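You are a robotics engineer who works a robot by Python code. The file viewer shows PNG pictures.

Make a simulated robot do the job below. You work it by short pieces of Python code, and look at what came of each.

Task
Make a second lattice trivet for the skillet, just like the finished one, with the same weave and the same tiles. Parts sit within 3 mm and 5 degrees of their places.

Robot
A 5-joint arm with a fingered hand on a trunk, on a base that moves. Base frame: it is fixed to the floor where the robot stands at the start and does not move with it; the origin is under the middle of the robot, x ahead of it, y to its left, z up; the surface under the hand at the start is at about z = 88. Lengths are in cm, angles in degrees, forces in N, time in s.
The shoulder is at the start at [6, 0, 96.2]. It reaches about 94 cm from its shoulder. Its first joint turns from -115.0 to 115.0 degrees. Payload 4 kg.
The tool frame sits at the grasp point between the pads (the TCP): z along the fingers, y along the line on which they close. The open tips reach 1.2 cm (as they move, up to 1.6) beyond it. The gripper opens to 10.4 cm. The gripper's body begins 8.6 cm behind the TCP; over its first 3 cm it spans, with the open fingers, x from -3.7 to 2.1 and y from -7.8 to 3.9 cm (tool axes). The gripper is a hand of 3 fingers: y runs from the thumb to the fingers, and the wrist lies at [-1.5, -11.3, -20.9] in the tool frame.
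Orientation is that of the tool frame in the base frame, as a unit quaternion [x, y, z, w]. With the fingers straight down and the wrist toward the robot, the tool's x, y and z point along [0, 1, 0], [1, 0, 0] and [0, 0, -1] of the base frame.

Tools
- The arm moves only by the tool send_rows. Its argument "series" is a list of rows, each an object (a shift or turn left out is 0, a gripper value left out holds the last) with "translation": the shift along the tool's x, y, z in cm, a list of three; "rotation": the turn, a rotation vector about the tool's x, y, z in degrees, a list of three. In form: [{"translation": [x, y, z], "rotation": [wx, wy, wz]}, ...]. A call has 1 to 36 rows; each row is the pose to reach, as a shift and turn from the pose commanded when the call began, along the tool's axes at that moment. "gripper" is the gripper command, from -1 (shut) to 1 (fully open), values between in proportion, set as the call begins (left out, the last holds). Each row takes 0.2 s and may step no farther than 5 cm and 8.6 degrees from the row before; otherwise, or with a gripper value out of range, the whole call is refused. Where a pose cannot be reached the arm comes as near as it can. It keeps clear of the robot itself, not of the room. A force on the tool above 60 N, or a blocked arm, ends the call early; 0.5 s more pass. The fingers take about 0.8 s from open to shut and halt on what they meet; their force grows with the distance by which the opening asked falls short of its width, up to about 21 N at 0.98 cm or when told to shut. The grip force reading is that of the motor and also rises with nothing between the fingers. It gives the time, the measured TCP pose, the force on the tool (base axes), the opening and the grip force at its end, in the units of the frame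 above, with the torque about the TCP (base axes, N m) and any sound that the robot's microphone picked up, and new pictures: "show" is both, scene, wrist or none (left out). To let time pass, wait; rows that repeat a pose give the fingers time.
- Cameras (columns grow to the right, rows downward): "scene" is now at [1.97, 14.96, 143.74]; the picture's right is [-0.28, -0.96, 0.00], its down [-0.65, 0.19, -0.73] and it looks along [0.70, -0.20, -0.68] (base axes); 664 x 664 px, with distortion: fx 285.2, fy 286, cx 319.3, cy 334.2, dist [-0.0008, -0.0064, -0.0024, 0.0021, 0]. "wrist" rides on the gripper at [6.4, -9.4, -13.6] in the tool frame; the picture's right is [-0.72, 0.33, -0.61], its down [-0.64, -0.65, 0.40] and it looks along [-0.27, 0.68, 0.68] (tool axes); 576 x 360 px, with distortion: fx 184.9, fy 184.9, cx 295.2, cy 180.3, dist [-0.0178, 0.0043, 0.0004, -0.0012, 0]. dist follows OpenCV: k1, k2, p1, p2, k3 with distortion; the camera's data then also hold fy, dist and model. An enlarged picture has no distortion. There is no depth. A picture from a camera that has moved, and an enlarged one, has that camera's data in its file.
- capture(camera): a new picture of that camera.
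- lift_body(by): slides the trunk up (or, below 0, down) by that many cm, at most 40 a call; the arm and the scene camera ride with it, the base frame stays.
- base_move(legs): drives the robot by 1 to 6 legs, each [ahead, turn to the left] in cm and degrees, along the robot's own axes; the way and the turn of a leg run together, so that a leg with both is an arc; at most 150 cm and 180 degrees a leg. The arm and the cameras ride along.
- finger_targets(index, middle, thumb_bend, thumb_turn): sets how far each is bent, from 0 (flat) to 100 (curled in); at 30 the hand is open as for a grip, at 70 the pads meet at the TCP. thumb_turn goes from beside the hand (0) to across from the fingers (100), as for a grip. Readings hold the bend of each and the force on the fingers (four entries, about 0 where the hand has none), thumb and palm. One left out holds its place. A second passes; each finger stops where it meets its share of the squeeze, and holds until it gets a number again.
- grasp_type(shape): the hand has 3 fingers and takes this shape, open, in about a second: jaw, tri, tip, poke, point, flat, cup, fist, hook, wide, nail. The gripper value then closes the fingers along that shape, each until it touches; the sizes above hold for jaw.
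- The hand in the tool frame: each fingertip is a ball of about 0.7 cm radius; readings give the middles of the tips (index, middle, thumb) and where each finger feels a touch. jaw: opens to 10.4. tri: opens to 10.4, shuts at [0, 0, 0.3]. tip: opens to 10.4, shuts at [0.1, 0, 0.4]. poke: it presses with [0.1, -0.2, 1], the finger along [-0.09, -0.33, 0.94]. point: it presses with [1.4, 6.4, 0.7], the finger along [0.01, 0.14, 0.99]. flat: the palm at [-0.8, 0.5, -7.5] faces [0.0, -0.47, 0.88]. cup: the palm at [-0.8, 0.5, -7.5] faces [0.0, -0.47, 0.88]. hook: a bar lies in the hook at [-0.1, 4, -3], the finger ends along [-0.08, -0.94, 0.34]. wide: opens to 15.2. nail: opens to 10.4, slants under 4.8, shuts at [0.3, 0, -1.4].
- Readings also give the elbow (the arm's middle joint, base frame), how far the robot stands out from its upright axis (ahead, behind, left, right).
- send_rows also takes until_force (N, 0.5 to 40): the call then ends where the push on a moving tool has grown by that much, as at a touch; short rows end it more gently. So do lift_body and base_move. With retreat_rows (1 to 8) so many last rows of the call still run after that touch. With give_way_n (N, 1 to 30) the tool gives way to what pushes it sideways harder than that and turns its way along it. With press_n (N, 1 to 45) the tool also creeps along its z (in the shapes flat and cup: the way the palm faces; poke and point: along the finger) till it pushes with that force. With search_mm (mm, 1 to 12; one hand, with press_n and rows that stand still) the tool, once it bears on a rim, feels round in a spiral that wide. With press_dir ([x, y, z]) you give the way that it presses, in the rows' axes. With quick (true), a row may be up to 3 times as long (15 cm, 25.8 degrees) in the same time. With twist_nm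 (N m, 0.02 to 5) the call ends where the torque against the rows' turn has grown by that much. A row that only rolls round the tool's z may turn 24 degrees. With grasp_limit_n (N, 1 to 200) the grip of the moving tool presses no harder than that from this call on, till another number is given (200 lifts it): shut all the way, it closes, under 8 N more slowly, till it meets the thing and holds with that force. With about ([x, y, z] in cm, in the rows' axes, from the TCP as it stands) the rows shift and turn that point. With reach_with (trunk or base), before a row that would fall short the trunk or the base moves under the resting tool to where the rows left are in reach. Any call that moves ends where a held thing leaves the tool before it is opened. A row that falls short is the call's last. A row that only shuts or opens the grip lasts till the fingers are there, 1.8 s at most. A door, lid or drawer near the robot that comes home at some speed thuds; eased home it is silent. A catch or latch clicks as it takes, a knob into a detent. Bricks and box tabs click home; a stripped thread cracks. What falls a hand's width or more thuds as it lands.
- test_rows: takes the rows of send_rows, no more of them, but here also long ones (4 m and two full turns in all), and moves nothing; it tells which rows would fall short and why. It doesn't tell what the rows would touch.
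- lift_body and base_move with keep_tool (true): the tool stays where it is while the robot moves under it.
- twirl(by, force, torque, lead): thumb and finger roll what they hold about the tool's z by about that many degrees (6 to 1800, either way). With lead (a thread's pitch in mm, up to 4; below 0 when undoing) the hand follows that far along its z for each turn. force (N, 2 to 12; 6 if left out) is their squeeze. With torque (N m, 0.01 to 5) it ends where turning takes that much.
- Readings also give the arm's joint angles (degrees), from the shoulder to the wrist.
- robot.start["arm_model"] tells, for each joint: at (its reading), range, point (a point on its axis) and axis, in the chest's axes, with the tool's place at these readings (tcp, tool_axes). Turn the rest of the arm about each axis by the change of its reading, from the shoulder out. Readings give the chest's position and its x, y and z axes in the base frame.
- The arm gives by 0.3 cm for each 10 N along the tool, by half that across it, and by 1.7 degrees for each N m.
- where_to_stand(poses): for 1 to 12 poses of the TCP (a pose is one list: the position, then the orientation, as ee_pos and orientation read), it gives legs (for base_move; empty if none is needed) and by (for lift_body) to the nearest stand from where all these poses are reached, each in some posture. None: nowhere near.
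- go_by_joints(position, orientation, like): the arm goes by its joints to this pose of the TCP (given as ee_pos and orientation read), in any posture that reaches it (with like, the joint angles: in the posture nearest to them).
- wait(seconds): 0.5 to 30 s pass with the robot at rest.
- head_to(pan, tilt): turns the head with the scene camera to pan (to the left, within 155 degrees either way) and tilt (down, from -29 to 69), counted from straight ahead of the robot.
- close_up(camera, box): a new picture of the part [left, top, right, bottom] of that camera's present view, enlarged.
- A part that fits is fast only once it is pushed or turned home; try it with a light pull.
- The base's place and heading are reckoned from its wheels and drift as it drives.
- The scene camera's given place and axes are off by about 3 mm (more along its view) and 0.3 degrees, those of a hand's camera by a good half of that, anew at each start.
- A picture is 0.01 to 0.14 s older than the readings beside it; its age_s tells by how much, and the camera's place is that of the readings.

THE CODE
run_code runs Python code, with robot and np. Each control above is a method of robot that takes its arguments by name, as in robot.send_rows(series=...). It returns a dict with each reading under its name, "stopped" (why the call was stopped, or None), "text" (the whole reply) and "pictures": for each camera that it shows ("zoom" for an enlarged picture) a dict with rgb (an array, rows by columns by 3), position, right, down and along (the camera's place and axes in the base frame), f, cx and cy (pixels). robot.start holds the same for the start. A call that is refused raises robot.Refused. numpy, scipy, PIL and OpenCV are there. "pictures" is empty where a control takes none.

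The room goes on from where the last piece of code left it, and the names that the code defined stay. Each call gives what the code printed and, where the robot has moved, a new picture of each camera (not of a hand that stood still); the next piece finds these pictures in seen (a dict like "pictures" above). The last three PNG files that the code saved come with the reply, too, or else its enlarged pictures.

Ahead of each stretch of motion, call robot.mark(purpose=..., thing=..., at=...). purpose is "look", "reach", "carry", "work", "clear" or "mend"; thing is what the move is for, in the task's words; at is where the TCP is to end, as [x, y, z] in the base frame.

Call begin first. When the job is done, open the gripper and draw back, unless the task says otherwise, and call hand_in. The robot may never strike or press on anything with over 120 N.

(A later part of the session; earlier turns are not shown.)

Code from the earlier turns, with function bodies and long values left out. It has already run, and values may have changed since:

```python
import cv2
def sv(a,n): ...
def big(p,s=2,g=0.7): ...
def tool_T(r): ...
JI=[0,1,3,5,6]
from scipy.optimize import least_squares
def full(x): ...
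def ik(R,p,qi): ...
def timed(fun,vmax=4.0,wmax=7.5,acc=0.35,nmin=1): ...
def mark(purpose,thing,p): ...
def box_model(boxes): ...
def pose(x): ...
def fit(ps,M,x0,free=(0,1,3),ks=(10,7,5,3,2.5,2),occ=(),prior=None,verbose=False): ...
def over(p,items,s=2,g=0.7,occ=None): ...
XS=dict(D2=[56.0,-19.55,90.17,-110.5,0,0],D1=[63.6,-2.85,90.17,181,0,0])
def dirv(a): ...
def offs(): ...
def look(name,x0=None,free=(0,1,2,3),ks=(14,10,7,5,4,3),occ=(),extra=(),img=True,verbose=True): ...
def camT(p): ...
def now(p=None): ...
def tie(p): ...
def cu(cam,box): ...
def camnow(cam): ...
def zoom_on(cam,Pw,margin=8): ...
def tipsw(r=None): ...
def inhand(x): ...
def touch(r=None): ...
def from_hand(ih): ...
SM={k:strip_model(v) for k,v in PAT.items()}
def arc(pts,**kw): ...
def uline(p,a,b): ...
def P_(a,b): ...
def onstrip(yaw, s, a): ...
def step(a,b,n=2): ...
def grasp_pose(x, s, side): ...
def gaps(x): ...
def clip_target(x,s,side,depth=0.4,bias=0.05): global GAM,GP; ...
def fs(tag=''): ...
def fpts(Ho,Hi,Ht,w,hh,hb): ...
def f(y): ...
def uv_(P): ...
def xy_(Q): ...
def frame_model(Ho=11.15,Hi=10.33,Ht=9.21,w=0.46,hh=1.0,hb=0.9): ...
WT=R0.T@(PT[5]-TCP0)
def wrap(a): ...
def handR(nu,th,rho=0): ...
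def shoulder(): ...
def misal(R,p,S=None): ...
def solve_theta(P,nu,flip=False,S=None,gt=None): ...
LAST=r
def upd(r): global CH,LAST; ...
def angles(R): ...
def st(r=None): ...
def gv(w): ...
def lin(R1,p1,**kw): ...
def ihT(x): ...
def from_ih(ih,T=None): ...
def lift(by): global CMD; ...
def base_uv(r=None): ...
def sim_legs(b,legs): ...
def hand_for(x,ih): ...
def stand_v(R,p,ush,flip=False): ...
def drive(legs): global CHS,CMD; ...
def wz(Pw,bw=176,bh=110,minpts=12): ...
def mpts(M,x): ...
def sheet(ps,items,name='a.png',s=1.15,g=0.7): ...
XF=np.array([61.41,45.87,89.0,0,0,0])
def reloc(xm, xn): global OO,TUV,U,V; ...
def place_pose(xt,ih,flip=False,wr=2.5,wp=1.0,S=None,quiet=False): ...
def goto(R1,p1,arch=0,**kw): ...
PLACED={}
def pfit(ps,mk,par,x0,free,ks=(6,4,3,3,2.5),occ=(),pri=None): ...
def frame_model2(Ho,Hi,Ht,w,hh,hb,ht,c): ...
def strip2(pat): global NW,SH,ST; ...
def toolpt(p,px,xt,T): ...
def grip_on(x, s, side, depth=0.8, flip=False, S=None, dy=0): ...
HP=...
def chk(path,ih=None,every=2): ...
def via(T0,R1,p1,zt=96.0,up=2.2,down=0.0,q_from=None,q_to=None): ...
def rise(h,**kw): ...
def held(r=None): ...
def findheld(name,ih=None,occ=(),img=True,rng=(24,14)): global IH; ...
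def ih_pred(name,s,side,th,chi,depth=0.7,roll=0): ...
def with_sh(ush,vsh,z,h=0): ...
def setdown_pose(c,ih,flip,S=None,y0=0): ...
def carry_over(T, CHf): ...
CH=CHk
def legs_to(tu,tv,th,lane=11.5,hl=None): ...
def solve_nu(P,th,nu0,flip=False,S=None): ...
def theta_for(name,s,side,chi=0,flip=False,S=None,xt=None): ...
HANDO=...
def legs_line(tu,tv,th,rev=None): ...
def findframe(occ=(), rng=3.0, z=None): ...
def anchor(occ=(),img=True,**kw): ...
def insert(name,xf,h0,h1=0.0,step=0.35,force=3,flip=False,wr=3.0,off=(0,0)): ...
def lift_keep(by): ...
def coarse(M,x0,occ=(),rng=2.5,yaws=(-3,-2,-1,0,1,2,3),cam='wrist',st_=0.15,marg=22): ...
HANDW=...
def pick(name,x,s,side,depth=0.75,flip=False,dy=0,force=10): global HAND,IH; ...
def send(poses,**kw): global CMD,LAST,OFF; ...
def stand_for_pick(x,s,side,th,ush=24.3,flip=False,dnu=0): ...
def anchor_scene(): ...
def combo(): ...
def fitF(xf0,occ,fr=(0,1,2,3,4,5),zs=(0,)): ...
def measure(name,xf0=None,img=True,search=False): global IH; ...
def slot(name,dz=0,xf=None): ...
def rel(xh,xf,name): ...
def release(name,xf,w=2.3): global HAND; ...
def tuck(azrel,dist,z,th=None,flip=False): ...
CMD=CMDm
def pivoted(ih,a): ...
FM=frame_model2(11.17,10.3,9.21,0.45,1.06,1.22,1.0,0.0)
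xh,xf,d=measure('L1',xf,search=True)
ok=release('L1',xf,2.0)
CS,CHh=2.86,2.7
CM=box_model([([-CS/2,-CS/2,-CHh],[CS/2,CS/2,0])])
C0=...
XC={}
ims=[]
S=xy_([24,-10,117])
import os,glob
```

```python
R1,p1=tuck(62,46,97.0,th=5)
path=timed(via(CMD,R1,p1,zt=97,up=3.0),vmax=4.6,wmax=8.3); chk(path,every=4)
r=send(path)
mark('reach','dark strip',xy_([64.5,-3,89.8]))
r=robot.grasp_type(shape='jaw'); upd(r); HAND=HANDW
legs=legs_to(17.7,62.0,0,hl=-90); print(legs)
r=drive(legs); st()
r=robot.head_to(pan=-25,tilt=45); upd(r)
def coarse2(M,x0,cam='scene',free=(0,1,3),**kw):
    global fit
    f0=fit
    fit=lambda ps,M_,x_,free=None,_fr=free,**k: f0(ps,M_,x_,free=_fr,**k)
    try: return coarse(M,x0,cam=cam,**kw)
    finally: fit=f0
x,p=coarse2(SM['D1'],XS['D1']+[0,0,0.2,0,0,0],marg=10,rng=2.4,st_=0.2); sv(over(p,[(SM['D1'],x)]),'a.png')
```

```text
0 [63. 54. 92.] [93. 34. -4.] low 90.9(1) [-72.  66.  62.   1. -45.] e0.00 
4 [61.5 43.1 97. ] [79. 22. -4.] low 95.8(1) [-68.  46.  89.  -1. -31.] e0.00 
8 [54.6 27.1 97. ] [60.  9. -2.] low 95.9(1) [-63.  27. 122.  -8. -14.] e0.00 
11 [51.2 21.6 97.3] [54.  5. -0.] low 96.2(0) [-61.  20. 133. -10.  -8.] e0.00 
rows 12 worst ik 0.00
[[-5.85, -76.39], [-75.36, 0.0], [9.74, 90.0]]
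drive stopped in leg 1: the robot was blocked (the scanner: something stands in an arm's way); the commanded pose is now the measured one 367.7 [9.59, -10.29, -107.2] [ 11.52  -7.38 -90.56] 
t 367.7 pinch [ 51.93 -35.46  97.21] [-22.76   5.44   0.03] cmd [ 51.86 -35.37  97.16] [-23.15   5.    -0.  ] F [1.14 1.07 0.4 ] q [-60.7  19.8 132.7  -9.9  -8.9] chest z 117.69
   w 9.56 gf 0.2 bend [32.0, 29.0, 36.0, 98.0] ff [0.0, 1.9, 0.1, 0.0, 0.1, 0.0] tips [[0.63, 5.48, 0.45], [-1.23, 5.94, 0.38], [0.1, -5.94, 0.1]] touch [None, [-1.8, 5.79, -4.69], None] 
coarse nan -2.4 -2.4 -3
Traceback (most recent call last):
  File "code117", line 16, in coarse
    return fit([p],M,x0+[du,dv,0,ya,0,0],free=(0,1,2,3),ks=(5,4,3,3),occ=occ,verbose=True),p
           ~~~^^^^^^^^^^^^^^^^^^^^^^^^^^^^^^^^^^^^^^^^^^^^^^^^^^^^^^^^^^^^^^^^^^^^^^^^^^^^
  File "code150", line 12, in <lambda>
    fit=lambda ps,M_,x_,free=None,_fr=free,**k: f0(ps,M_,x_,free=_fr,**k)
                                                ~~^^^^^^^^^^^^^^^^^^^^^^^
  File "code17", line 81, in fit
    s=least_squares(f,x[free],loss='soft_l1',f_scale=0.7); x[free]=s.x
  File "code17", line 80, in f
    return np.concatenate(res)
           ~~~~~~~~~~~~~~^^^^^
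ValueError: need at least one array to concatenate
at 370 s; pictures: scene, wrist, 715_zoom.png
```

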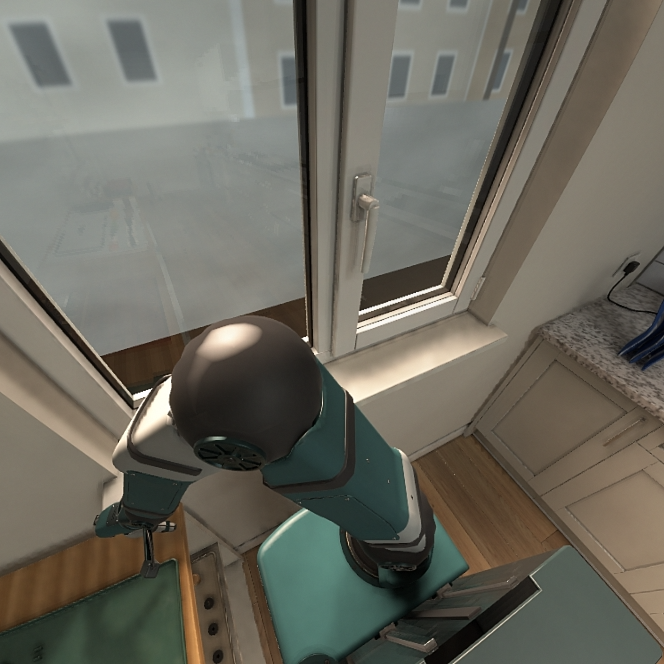

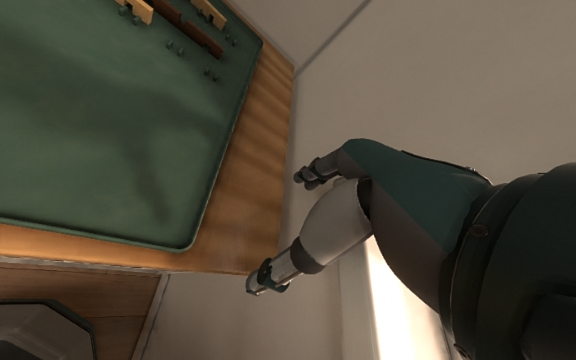

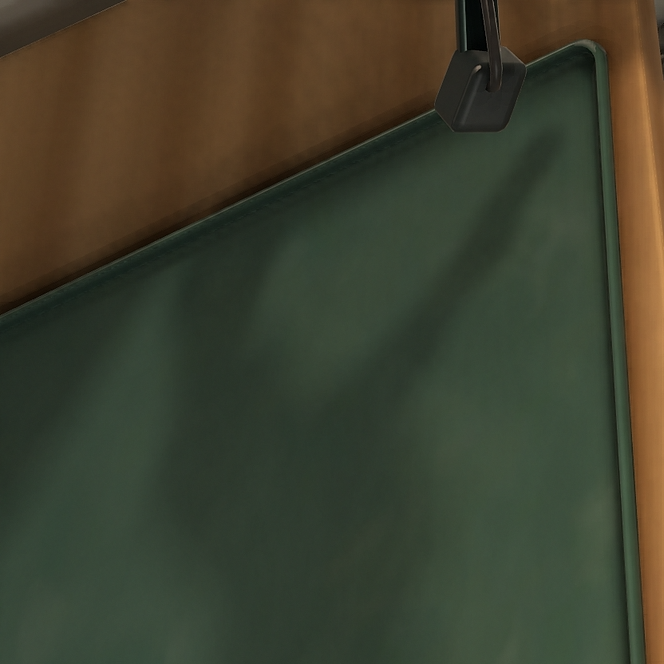

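```python
import inspect,time
CMD=list(tool_T(LAST)); OFF=np.zeros(3)
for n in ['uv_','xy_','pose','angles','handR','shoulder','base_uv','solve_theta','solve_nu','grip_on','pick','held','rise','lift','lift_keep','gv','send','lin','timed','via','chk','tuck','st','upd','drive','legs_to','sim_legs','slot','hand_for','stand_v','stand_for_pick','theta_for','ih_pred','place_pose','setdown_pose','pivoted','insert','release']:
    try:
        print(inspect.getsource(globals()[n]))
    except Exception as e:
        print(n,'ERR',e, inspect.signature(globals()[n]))
```

```text
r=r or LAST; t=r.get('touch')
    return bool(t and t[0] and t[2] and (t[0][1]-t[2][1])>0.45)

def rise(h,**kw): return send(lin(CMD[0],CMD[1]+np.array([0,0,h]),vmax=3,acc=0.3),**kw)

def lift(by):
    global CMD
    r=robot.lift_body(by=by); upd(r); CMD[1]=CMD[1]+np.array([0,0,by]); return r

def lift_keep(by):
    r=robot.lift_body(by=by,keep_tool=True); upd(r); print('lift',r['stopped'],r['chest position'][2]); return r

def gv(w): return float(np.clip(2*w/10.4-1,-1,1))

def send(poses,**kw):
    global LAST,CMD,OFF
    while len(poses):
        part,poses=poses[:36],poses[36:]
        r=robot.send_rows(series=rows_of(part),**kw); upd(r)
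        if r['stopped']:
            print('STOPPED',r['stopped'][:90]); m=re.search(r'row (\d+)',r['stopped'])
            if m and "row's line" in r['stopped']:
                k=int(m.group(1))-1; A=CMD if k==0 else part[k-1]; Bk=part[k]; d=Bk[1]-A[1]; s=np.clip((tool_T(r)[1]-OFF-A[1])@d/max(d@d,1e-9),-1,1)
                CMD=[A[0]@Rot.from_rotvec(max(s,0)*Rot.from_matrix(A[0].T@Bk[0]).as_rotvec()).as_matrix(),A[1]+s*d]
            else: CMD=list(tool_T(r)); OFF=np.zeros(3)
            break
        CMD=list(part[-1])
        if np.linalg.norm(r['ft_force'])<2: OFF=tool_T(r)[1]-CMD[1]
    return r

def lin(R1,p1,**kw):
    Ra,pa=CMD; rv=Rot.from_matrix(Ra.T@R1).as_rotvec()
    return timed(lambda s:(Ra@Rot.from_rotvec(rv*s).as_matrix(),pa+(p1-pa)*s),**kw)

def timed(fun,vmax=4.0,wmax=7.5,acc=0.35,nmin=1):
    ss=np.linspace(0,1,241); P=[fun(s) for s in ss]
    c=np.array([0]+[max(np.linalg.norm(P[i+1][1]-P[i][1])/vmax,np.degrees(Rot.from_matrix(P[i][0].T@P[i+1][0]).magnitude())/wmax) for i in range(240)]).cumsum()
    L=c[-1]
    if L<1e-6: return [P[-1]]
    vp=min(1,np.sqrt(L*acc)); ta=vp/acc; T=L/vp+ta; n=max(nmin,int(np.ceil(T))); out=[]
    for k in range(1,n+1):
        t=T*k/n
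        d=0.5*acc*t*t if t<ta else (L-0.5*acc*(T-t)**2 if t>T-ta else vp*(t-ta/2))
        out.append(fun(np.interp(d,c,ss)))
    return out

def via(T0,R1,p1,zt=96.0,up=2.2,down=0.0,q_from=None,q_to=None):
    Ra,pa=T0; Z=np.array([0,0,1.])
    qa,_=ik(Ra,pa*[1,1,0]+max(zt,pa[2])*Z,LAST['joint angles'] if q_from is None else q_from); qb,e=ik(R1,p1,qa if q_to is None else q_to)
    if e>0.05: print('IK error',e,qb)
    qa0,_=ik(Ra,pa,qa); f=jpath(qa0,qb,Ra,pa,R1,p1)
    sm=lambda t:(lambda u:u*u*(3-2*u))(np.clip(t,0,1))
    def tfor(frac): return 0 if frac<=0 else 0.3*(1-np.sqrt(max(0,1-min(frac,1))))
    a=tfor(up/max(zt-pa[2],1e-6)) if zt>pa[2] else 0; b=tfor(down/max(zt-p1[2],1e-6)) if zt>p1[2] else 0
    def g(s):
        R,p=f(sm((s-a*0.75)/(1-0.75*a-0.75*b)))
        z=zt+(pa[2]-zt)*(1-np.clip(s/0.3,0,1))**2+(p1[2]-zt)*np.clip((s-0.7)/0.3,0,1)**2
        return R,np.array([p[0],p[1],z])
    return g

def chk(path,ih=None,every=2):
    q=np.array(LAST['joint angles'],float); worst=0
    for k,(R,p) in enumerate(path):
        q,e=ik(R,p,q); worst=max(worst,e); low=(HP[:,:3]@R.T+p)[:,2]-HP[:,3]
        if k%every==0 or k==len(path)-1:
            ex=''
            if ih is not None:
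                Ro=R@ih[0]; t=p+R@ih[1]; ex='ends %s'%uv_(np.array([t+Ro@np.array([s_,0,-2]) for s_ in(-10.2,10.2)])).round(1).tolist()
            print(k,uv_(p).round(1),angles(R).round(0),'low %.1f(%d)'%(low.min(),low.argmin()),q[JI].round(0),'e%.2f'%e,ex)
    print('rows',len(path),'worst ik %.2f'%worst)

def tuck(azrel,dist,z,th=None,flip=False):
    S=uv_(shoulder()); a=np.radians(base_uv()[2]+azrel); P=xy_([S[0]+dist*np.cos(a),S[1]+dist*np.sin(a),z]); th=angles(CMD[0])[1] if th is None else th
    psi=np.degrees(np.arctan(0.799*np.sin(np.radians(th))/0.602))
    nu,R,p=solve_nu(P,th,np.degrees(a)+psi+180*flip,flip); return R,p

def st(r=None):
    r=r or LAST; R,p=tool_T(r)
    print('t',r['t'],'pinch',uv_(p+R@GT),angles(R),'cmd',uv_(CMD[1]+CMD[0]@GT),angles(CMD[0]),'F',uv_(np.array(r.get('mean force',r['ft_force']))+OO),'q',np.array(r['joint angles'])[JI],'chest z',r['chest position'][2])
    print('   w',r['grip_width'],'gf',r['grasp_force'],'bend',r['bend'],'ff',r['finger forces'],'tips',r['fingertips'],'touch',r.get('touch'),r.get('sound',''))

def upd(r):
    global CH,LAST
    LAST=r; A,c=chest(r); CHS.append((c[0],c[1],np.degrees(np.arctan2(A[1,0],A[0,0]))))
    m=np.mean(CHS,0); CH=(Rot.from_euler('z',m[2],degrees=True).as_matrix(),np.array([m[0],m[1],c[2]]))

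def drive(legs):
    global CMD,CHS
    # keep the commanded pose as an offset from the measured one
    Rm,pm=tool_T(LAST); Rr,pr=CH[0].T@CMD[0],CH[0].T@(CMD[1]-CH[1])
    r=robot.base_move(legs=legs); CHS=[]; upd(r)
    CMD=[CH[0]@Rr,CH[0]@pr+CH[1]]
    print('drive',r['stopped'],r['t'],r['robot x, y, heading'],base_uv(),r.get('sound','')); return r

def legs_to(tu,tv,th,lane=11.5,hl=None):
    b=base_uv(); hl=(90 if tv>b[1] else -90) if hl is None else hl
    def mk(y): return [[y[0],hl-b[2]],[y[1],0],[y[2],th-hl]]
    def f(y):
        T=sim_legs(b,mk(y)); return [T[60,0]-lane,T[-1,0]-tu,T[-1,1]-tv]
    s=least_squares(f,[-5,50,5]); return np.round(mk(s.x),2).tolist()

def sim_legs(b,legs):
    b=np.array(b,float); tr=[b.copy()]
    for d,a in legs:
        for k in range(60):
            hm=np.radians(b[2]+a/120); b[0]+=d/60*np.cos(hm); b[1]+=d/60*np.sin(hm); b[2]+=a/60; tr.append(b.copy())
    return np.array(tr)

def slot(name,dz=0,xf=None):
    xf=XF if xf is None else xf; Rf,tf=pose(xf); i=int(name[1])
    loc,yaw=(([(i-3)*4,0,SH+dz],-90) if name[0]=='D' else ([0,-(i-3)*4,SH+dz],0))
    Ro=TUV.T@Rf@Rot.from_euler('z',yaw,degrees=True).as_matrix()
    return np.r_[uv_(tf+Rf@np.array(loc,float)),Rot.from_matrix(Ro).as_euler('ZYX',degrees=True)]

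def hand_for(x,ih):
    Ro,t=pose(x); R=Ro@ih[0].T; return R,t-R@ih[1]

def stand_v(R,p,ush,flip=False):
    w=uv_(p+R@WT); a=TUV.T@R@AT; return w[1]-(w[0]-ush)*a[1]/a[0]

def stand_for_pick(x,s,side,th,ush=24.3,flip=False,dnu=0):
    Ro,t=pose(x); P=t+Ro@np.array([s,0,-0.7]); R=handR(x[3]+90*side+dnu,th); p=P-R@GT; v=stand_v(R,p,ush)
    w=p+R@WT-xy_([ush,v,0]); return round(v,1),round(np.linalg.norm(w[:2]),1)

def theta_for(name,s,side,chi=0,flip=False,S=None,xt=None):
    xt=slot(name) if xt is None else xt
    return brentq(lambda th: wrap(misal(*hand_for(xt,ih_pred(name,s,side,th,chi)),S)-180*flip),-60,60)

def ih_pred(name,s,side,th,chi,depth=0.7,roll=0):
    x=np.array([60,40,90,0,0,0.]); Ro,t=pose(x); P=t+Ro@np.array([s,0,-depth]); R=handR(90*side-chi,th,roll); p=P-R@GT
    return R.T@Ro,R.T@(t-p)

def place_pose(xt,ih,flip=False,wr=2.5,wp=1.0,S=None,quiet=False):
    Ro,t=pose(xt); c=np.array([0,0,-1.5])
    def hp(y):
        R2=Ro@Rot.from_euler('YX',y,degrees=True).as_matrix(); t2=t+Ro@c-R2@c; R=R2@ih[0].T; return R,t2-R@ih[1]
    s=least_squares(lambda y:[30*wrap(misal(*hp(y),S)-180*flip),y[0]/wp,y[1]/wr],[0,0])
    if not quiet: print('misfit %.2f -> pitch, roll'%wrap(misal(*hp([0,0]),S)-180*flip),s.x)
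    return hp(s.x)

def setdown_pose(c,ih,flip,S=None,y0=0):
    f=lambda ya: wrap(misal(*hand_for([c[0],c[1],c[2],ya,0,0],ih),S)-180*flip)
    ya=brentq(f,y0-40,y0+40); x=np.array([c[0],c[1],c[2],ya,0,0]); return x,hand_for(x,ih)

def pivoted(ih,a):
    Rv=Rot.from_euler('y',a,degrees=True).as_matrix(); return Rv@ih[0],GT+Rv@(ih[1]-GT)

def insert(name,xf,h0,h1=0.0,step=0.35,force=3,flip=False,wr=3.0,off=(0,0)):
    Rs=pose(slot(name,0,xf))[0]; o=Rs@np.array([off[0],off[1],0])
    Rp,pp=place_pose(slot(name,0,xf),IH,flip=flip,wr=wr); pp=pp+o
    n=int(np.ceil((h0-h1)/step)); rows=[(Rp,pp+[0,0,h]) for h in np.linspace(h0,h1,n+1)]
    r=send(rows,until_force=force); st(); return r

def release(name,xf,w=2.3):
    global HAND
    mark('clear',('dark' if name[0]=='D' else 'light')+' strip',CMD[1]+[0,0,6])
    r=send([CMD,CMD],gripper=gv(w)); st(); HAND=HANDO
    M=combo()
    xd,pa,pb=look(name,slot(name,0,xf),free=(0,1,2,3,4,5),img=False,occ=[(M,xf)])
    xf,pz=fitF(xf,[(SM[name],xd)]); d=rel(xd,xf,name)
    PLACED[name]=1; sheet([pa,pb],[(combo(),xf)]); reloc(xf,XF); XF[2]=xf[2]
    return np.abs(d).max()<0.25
at 370 s; pictures: none, as the robot has not moved
```

```python
r=robot.capture(camera='scene'); sv(r['pictures']['scene']['rgb'],'a.png')
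r=robot.capture(camera='wrist'); sv(big(r['pictures']['wrist'],2,0.8),'b.png')
st(); print(base_uv(),uv_(shoulder()))
print(LAST['text'])
```

```text
t 369.6 pinch [ 51.93 -35.48  97.21] [-22.91   5.23  -0.07] cmd [ 51.93 -35.48  97.21] [-22.91   5.23  -0.07] F [0.45 1.28 1.4 ] q [-60.7  19.8 132.7  -9.9  -8.7] chest z 117.69
   w 9.56 gf 0.1 bend [32.0, 30.0, 36.0, 98.0] ff [0.1, 1.0, 0.0, 0.0, 0.0, 0.0] tips [[0.51, 5.64, 0.4], [-1.16, 5.94, 0.4], [0.1, -5.94, 0.1]] touch [None, [-1.86, 5.82, -4.57], None] 
[ 11.52  -7.38 -90.57] [ 11.46 -13.38 117.7 ]
t: 369.6
ee_pos: [40.61, -48.75, 97.56]
orientation: [0.904, 0.426, -0.041, 0.02]
ft_force: [0.8, 1.1, 1.4]
ft_torque: [-0.1, 0.0, 0.07]
grip_width: 9.56
grasp_force: 0.1
shape: jaw
bend: [32.0, 30.0, 36.0, 98.0]
finger forces: [0.1, 1.0, 0.0, 0.0, 0.0, 0.0]
fingertips: [[0.51, 5.64, 0.4], [-1.16, 5.94, 0.4], [0.1, -5.94, 0.1]]
touch: [-, [-1.86, 5.82, -4.57], -]
joint angles: [-60.7, 19.8, 0.0, 132.7, 0.0, -9.9, -8.7]
elbow: [18.38, -26.9, 148.09]
trunk travel left (down, up): [-68.8, 30.2]
robot x, y, heading: [9.59, -10.29, -107.2]
stands out: [32.2, 28.6, 47.7, 32.6]
chest position: [9.9, -10.3, 117.69]
chest axes: [[-0.2956, -0.9553, 0.0001], [0.9553, -0.2956, -0.0002], [0.0002, 0.0, 1.0]]
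head pan, tilt: [-25.1, 45.0]
stops so far: 3
at 372 s; pictures: a.png, b.png
```

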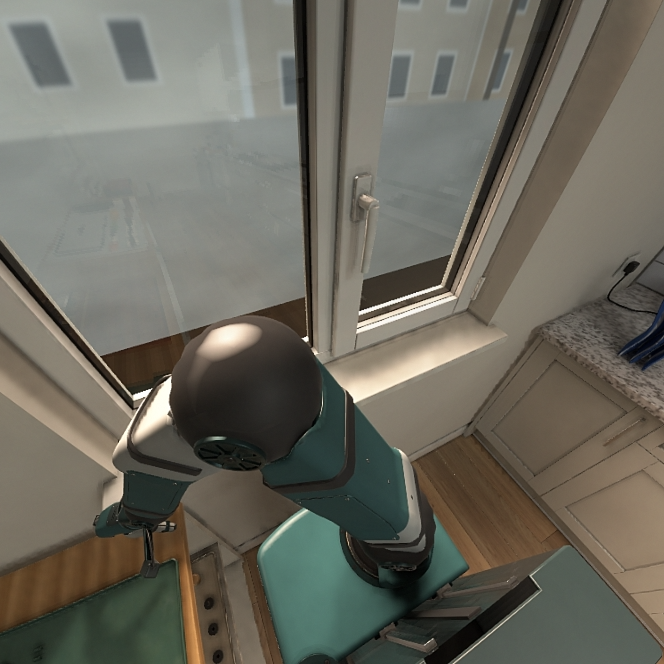

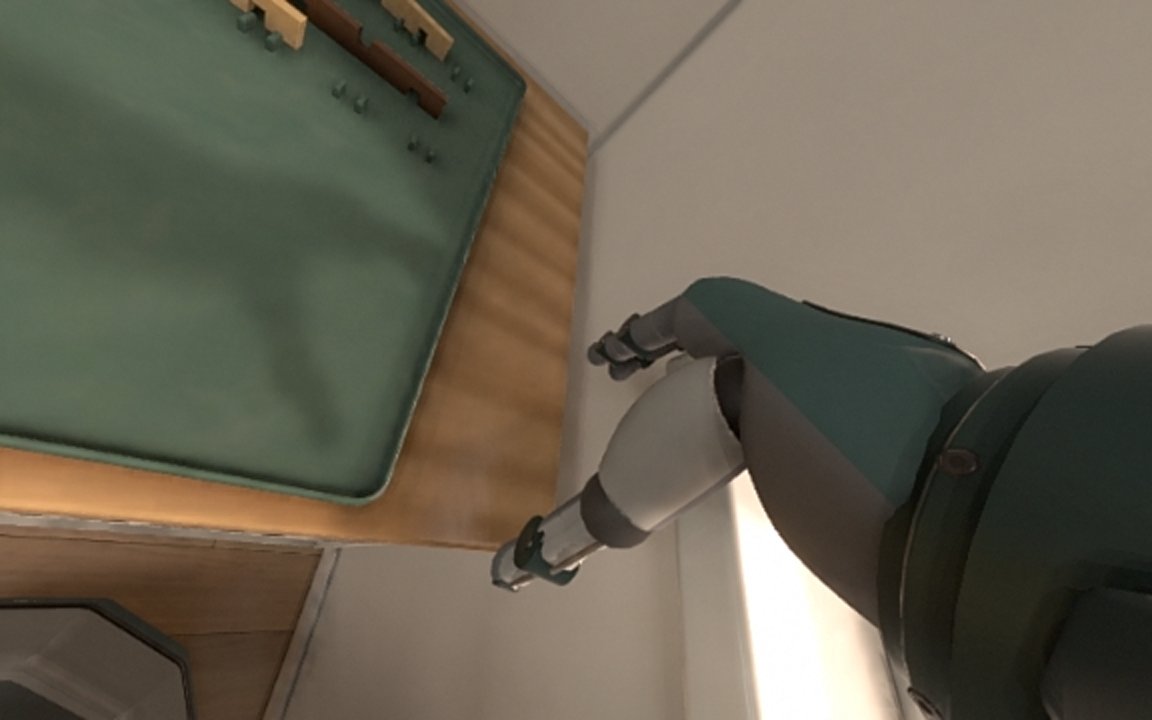

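```python
b=base_uv()
def two(tu,tv,th):
    b=base_uv(); mk=lambda y:[[y[0],0],[y[1],th-b[2]]]
    s=least_squares(lambda y:sim_legs(b,mk(y))[-1,:2]-[tu,tv],[-50,5]); return np.round(mk(s.x),2).tolist()
L=two(17.7,62,0); print(L,sim_legs(b,L)[[60,120]])
mark('reach','dark strip',xy_([64.5,-3,90]))
drive(L[:1]); st()
```

```text
[[-74.88, 0.0], [8.6, 90.57]] [[ 12.26  67.49 -90.57]
 [ 17.7   62.     0.  ]]
drive None 376.7 [32.93, 63.48, -107.8] [ 12.42  69.66 -91.51] 
t 376.7 pinch [52.28 40.99 97.09] [-24.04   5.18  -0.02] cmd [52.36 40.9  96.99] [-23.86   5.23  -0.07] F [-0.1  -0.03  0.4 ] q [-60.7  19.8 132.7  -9.9  -8.7] chest z 117.47
   w 9.55 gf 0.1 bend [31.0, 30.0, 36.0, 98.0] ff [0.0, 0.1, 0.0, 0.0, 0.1, 0.0] tips [[0.6, 5.62, 0.35], [-1.16, 5.94, 0.4], [0.1, -5.94, 0.1]] touch None
at 377 s; pictures: scene, wrist
```

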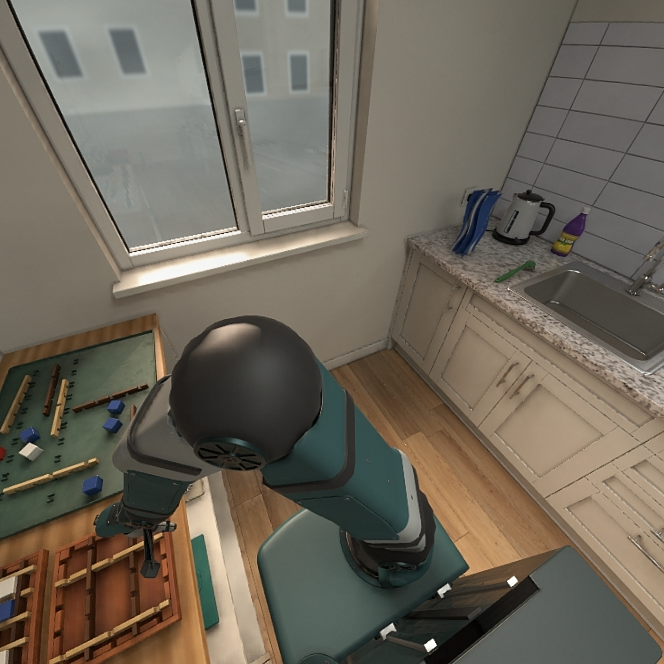

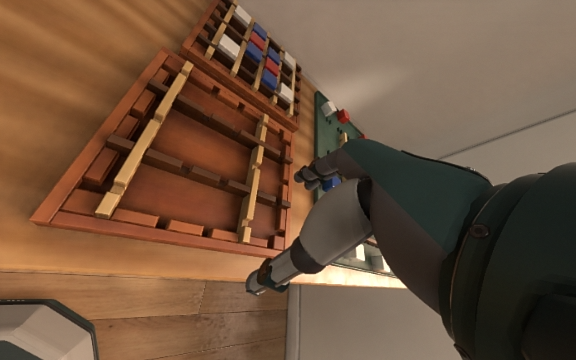

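```python
anchor(rng=3.5)
x,p=coarse2(SM['D1'],XS['D1']+[0,0,0.25,0,0,0],rng=2.0,st_=0.2,marg=10,yaws=(-3,-1.5,0,1.5,3)); print(x)
sv(over(p,[(SM['D1'],x)]),'a.png')
```

```text
frame search 0.0241 -0.5 -0.5 -1
fit [61.01 45.44 88.95 -0.34  0.    0.  ] n 1830 rms 1.00
base [ 12.67  69.8  -91.17] shoulder [ 12.55  63.8  117.48]
coarse 0.0356 0.2 0.2 0
fit [ 62.68  -2.71  90.38 180.14   0.     0.  ] n 408 rms 0.52
[ 62.68  -2.71  90.38 180.14   0.     0.  ]
at 384 s; pictures: c.png, a.png
```

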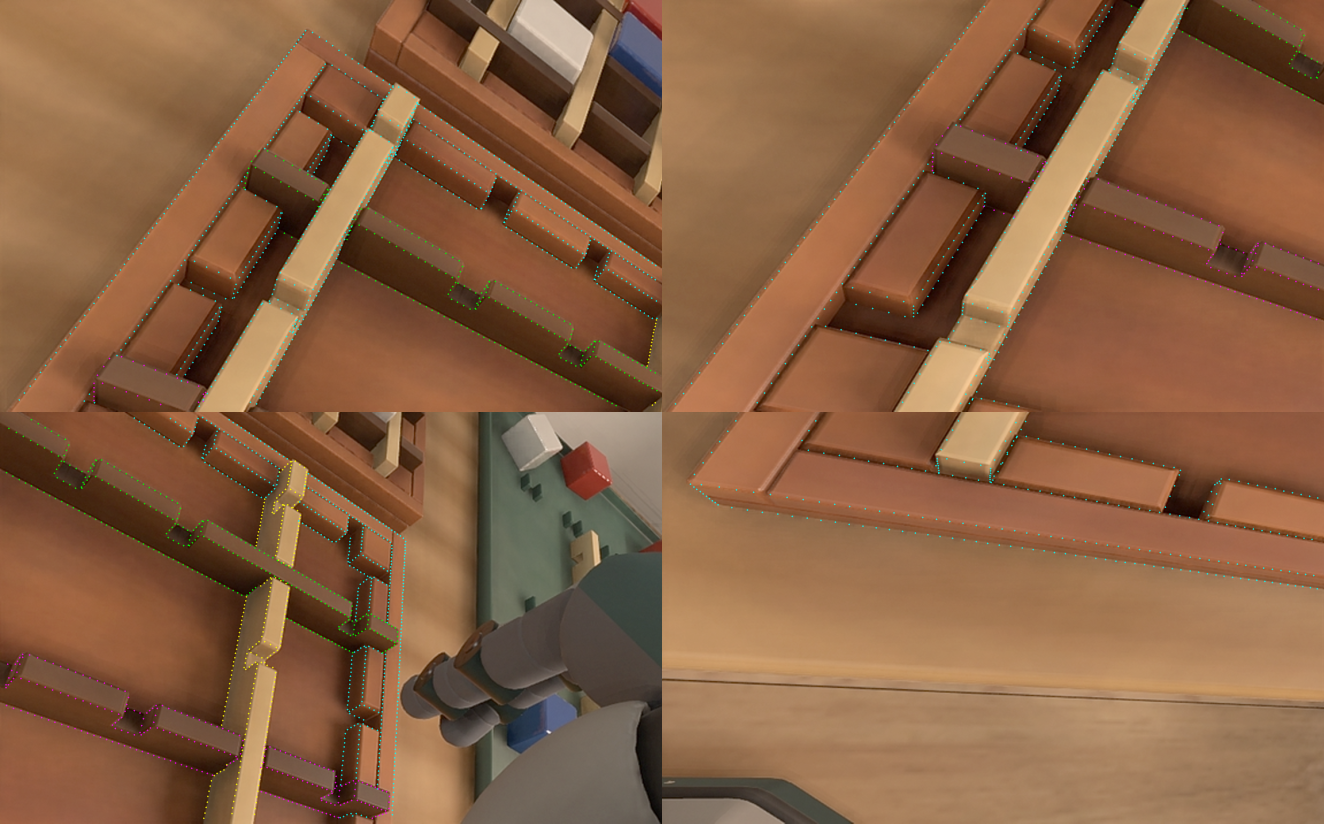

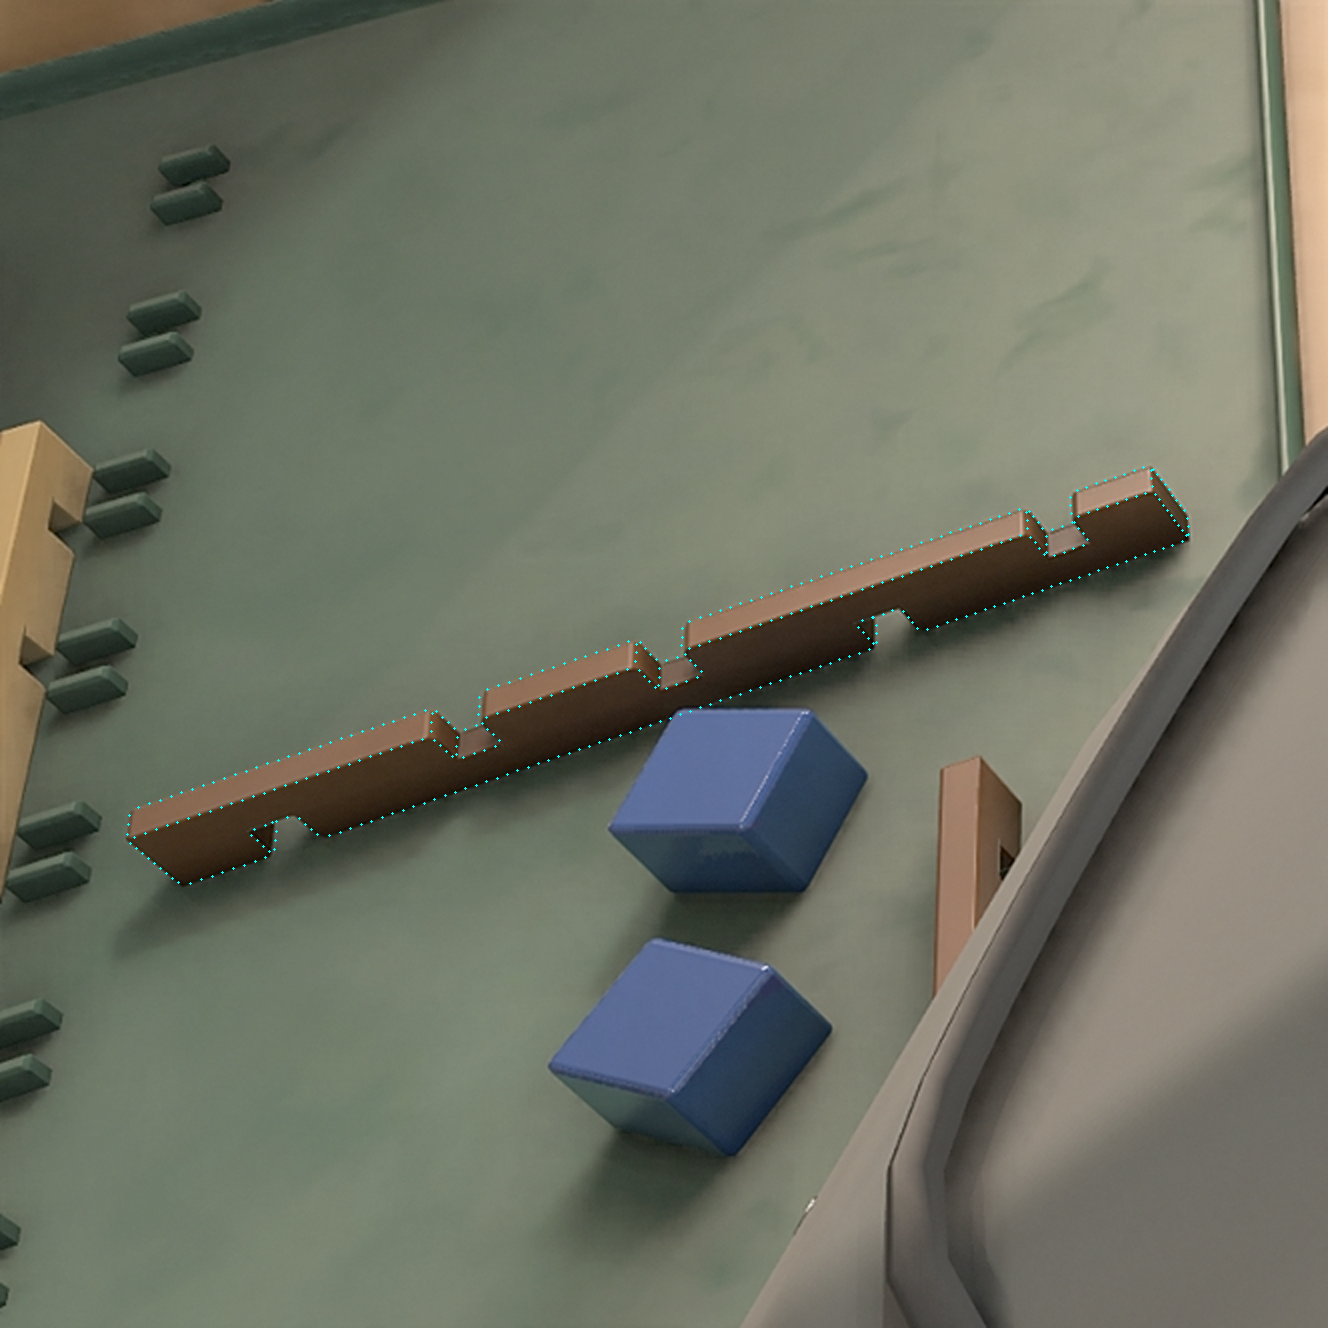

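```python
x=XS['D1'].copy(); x[:2]=(62.62,-2.8); XS['D1']=x
for ush in(23.7,24.3):
  for th in(-22,-23,-24,-25): print(ush,th,stand_for_pick(x,-2,1,th,ush))
b=base_uv()
for vs in(60,62,64):
    CH0=CH; CH=with_sh(24.2,vs,117.5); th,R,p=grip_on(x,-2,1,0.47); q,e=ik(R,p,full([59,60,60,20,0])); q2,e2=ik(R,p+[0,0,4],q); print(vs,round(th,1),q[JI].round(0),round(e,2),q2[JI].round(0),round(e2,2),'wrist z',(p+R@WT)[2].round(1)); 
    ih=(R.T@pose(x)[0],R.T@(pose(x)[1]-p)); Rh,ph=hand_for(slot('D1'),ih); print('   place stand',[round(stand_v(Rh,ph,u),1) for u in(18,21,24)],uv_(ph+Rh@WT))
    CH=CH0
```

```text
23.7 -22 (np.float64(71.5), np.float64(70.4))
23.7 -23 (np.float64(68.3), np.float64(67.4))
23.7 -24 (np.float64(65.3), np.float64(64.6))
23.7 -25 (np.float64(62.6), np.float64(62.1))
24.3 -22 (np.float64(70.3), np.float64(69.1))
24.3 -23 (np.float64(67.1), np.float64(66.1))
24.3 -24 (np.float64(64.2), np.float64(63.4))
24.3 -25 (np.float64(61.5), np.float64(60.9))
60 -25.7 [60. 62. 73.  1. 39.] 0.0 [60. 57. 75.  4. 39.] 0.0 wrist z 108.2
   place stand [np.float64(23.4), np.float64(25.2), np.float64(26.9)] [ 42.07  37.29 108.98]
62 -24.9 [61. 64. 67.  5. 38.] 0.0 [61. 60. 69.  8. 38.] 0.0 wrist z 108.3
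   place stand [np.float64(24.1), np.float64(25.8), np.float64(27.5)] [ 42.07  37.55 109.13]
64 -24.1 [61. 68. 60.  9. 37.] 0.0 [61. 63. 62. 12. 37.] 0.0 wrist z 108.5
   place stand [np.float64(24.7), np.float64(26.4), np.float64(28.0)] [ 42.07  37.79 109.26]
at 384 s; pictures: none, as the robot has not moved
```

```python
b=base_uv(); d=8.6; Lg=[[d,round(-b[2],2)]]; e_=sim_legs(b,Lg)[-1]; print(e_)
CHf=with_sh(e_[0]+6,e_[1],117.5); CH0=CH; CH=CHf
th,Rg,pg=grip_on(XS['D1'],-2,1,0.47); S=shoulder(); a=(pg+Rg@WT-S)*[1,1,0]; a/=np.linalg.norm(a); CH=CH0
Rt,pt=carry_over((Rg,pg-16*a+[0,0,9.0]),CHf)
path=timed(via(CMD,Rt,pt,zt=99,up=0,q_to=full([61,45,90,0,37])),vmax=4.6,wmax=8); chk(path,every=4)
```

```text
[18.07 64.29  0.  ]
0 [52.6 40.7 97.8] [-24.   5.  -0.] low 96.7(0) [-60.  19. 132.  -9.  -8.] e0.00 
4 [44.9 27.3 99. ] [-49.   1.  -1.] low 97.8(1) [-41.  20. 128.  -7.  -1.] e0.00 
8 [31.  15.6 99. ] [-76.  -4.  -2.] low 97.8(1) [-20.  23. 124.  -7.   7.] e0.00 
12 [13.7  9.5 99. ] [-102.   -9.   -2.] low 97.8(1) [  0.  26. 120.  -6.  14.] e0.00 
16 [-4.6  9.6 99. ] [-127.  -14.   -2.] low 97.8(1) [ 19.  29. 115.  -6.  21.] e0.00 
20 [-21.9  15.6  99. ] [-150.  -18.   -2.] low 97.9(1) [ 37.  32. 112.  -5.  28.] e0.00 
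24 [-36.5  26.7  99. ] [-173.  -22.   -1.] low 97.9(0) [ 55.  34. 108.  -5.  34.] e0.00 
27 [-41.1  32.2  99. ] [179. -24.  -0.] low 97.8(0) [ 61.  35. 106.  -5.  37.] e0.00 
rows 28 worst ik 0.00
at 384 s; pictures: none, as the robot has not moved
```

```python
mark('reach','dark strip',xy_([64.6,-2.8,89.7]))
r=send(path,gripper=gv(2.3)); HAND=HANDO
if not r['stopped']:
    drive(Lg)
st()
```

```text
drive None 394.1 [36.62, 56.19, -17.3] [18.01 64.28 -0.15] 
t 394.1 pinch [56.75 10.88 98.62] [-90.09 -24.16   0.  ] cmd [56.72 11.14 98.75] [-90.01 -24.12  -0.  ] F [-0.24  0.45  0.7 ] q [ 61.5  35.4 106.2  -4.9  36.4] chest z 117.58
   w 2.5 gf 0.0 bend [61.0, 61.0, 60.0, 100.0] ff [0.0, 0.1, 0.0, 0.0, 0.1, 0.0] tips [[0.6, 1.95, 0.33], [-1.11, 1.88, 0.45], [-0.02, -2.02, 0.33]] touch None
at 394 s; pictures: scene, wrist
```

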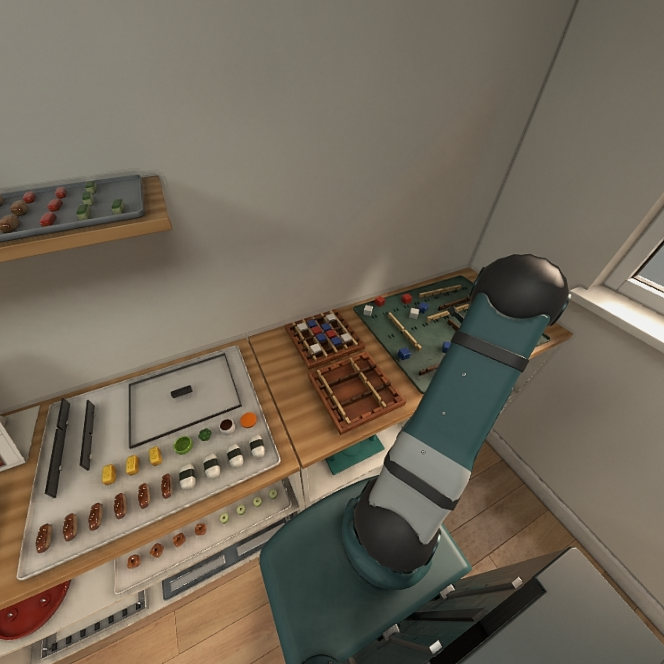

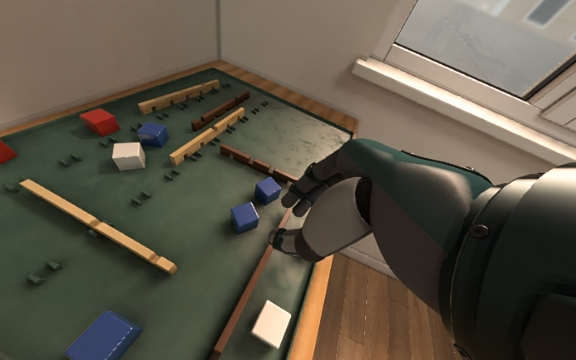

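```python
anchor_scene()
x,p=coarse2(SM['D1'],XS['D1'],cam='wrist',rng=1.6,st_=0.2,marg=14,yaws=(-2,-1,0,1,2)); print(x)
sv(over(p,[(SM['D1'],x)]),'a.png')
th,Rg,pg=grip_on(x,-2,1,0.47); print(th)
path=timed(via(CMD,Rg,pg+[0,0,3.2],zt=98.0,up=0,down=1.0),vmax=3.5); chk(path)
```

```text
coarse 0.0315 -0.4 0.4 0
fit [61.14 46.15 89.22  0.31  0.    0.  ] n 1679 rms 0.88
base [18.38 64.23 -0.46] shoulder [ 24.38  64.18 117.59]
coarse 0.0341 -0.0 0.2 0
fit [ 62.69  -2.63  90.13 179.88   0.     0.  ] n 276 rms 0.63
[ 62.69  -2.63  90.13 179.88   0.     0.  ]
-24.34329189134426
0 [56.8 10.6 98.6] [-90. -24.  -0.] low 97.5(0) [ 61.  36. 106.  -5.  37.] e0.00 
2 [58.9  6.9 98. ] [-90. -24.  -0.] low 96.9(0) [61. 42. 96. -1. 37.] e0.00 
4 [62.2  1.2 98. ] [-90. -24.  -0.] low 96.9(0) [61. 51. 78.  8. 37.] e0.00 
6 [64.5 -2.6 95.3] [-90. -24.  -0.] low 94.2(0) [61. 61. 63. 13. 37.] e0.00 
8 [64.5 -2.6 93.2] [-90. -24.  -0.] low 92.1(0) [61. 64. 62. 11. 37.] e0.00 
rows 9 worst ik 0.00
at 394 s; pictures: a.png
```

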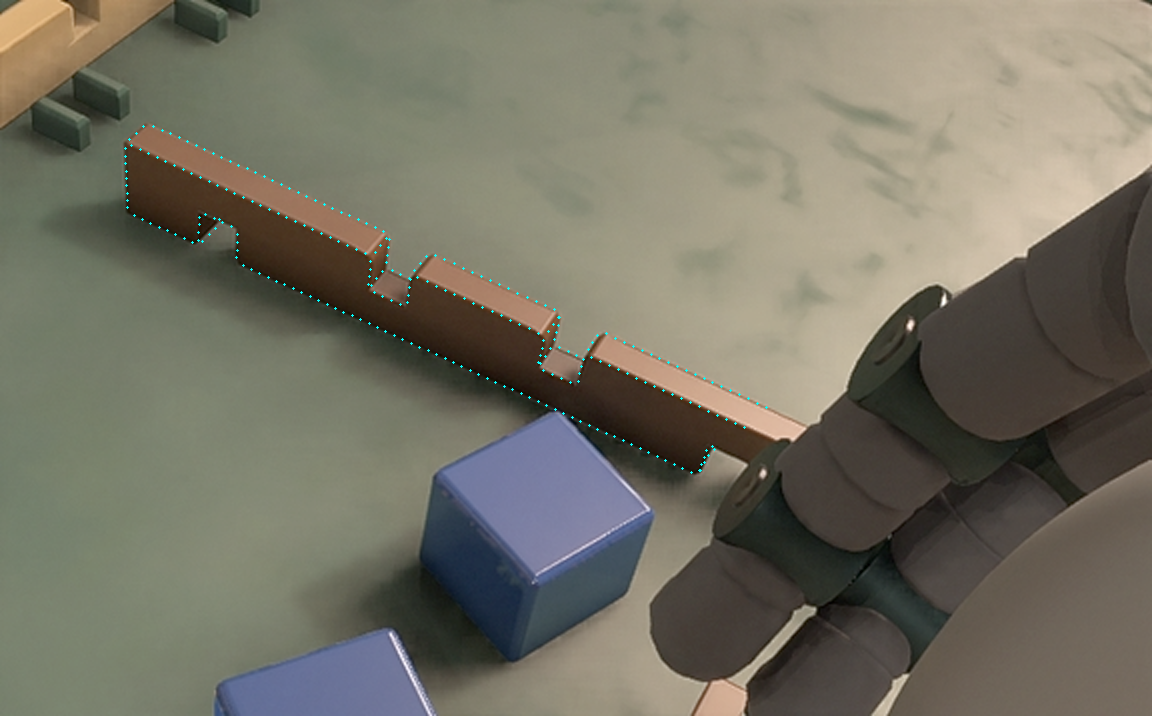

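```python
XS['D1']=x
print(CM['B'])
for n,g in(('B3',[61.3,1.7,90.85,-28,0,0]),('B2',[62,7.7,90.85,-38,0,0])):
    xx,p=coarse(CM,g,rng=1.5,yaws=range(-12,13,4),st_=0.15,marg=14); XC[n]=xx
    sv(over(p,[(CM,xx)]),'a.png' if n=='B3' else 'b.png')
print(HP.shape, HP[:12]); print(type(HANDO), np.array(HANDO).shape)
```

```text
[[[-1.43 -1.43 -2.7 ]
  [ 1.43  1.43  0.  ]]]
coarse 0.0376 -0.0 0.3 0
fit [ 61.17   2.48  91.38 -27.55   0.     0.  ] n 142 rms 1.05
coarse 0.0335 0.15 0.45 -4
fit [ 61.94   8.5   91.56 -39.45   0.     0.  ] n 159 rms 0.62
(9, 4) [[  0.     2.     0.45   0.7 ]
 [  0.    -2.     0.3    0.8 ]
 [ -1.1    2.9   -2.5    0.9 ]
 [  6.4   -9.4  -13.6    2.8 ]
 [ -1.5  -11.3  -20.9    5.  ]
 [  2.1    3.9   -8.6    0.5 ]
 [ -3.7    3.9   -8.6    0.5 ]
 [ -3.7   -7.8   -8.6    0.5 ]
 [  2.1   -7.8   -8.6    0.5 ]]
<class 'numpy.ndarray'> (21, 2)
at 394 s; pictures: a.png, b.png
```

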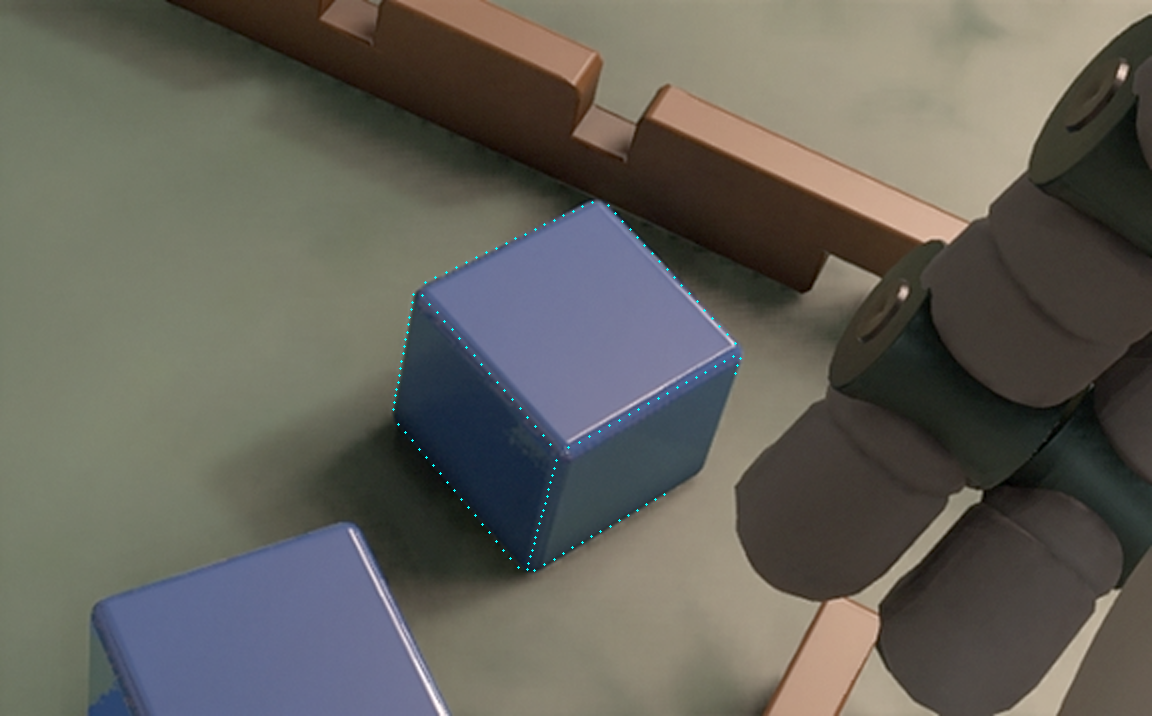

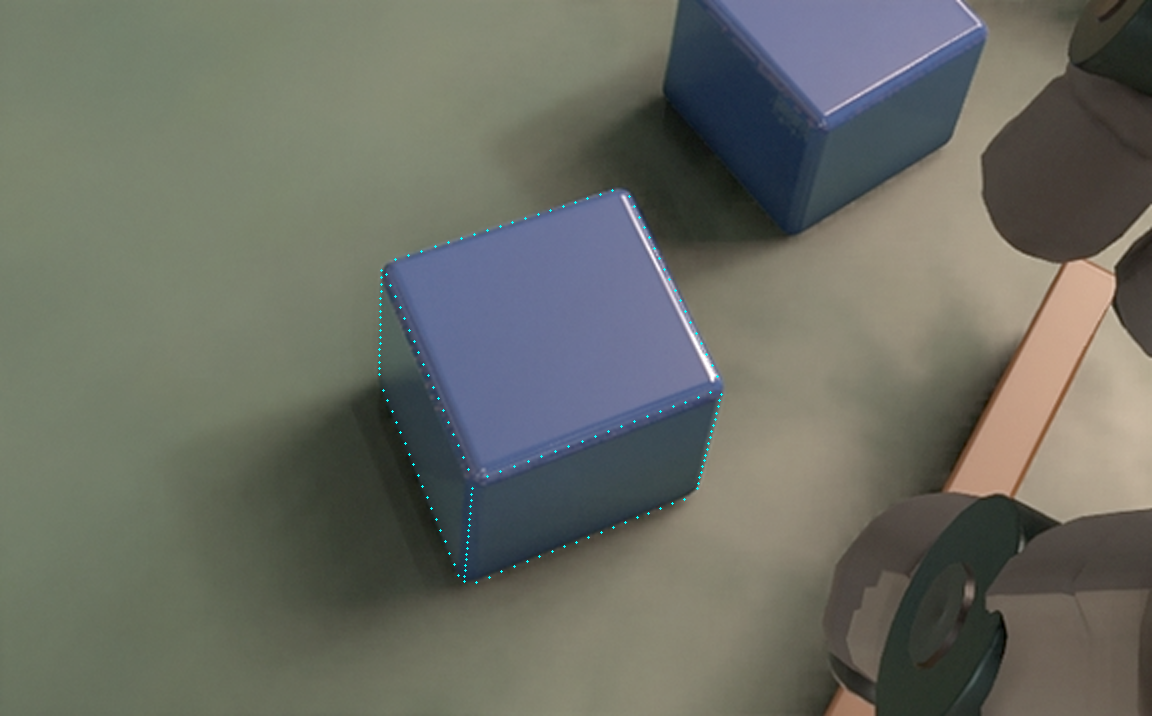

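```python
r=send(path); st()
x,pa,pb=look('D1',XS['D1'],free=(0,1,2,3),img=False); sheet([pa,pb],[(SM['D1'],x)])
```

```text
t 396.4 pinch [64.69 -2.95 92.85] [-90.04 -24.16   0.04] cmd [64.69 -2.64 92.86] [-90.12 -24.34  -0.  ] F [-0.67  0.84 -1.  ] q [61.1 64.2 60.7 11.7 36.8] chest z 117.58
   w 2.5 gf 0.0 bend [61.0, 61.0, 60.0, 100.0] ff [0.0, 0.0, 0.0, 0.1, 0.0, 0.0] tips [[0.6, 1.95, 0.33], [-1.11, 1.88, 0.45], [-0.02, -2.02, 0.33]] touch None 
fit [ 62.6   -2.54  90.17 179.84   0.     0.  ] n 257 rms 0.74
at 396 s; pictures: scene, wrist, a.png
```

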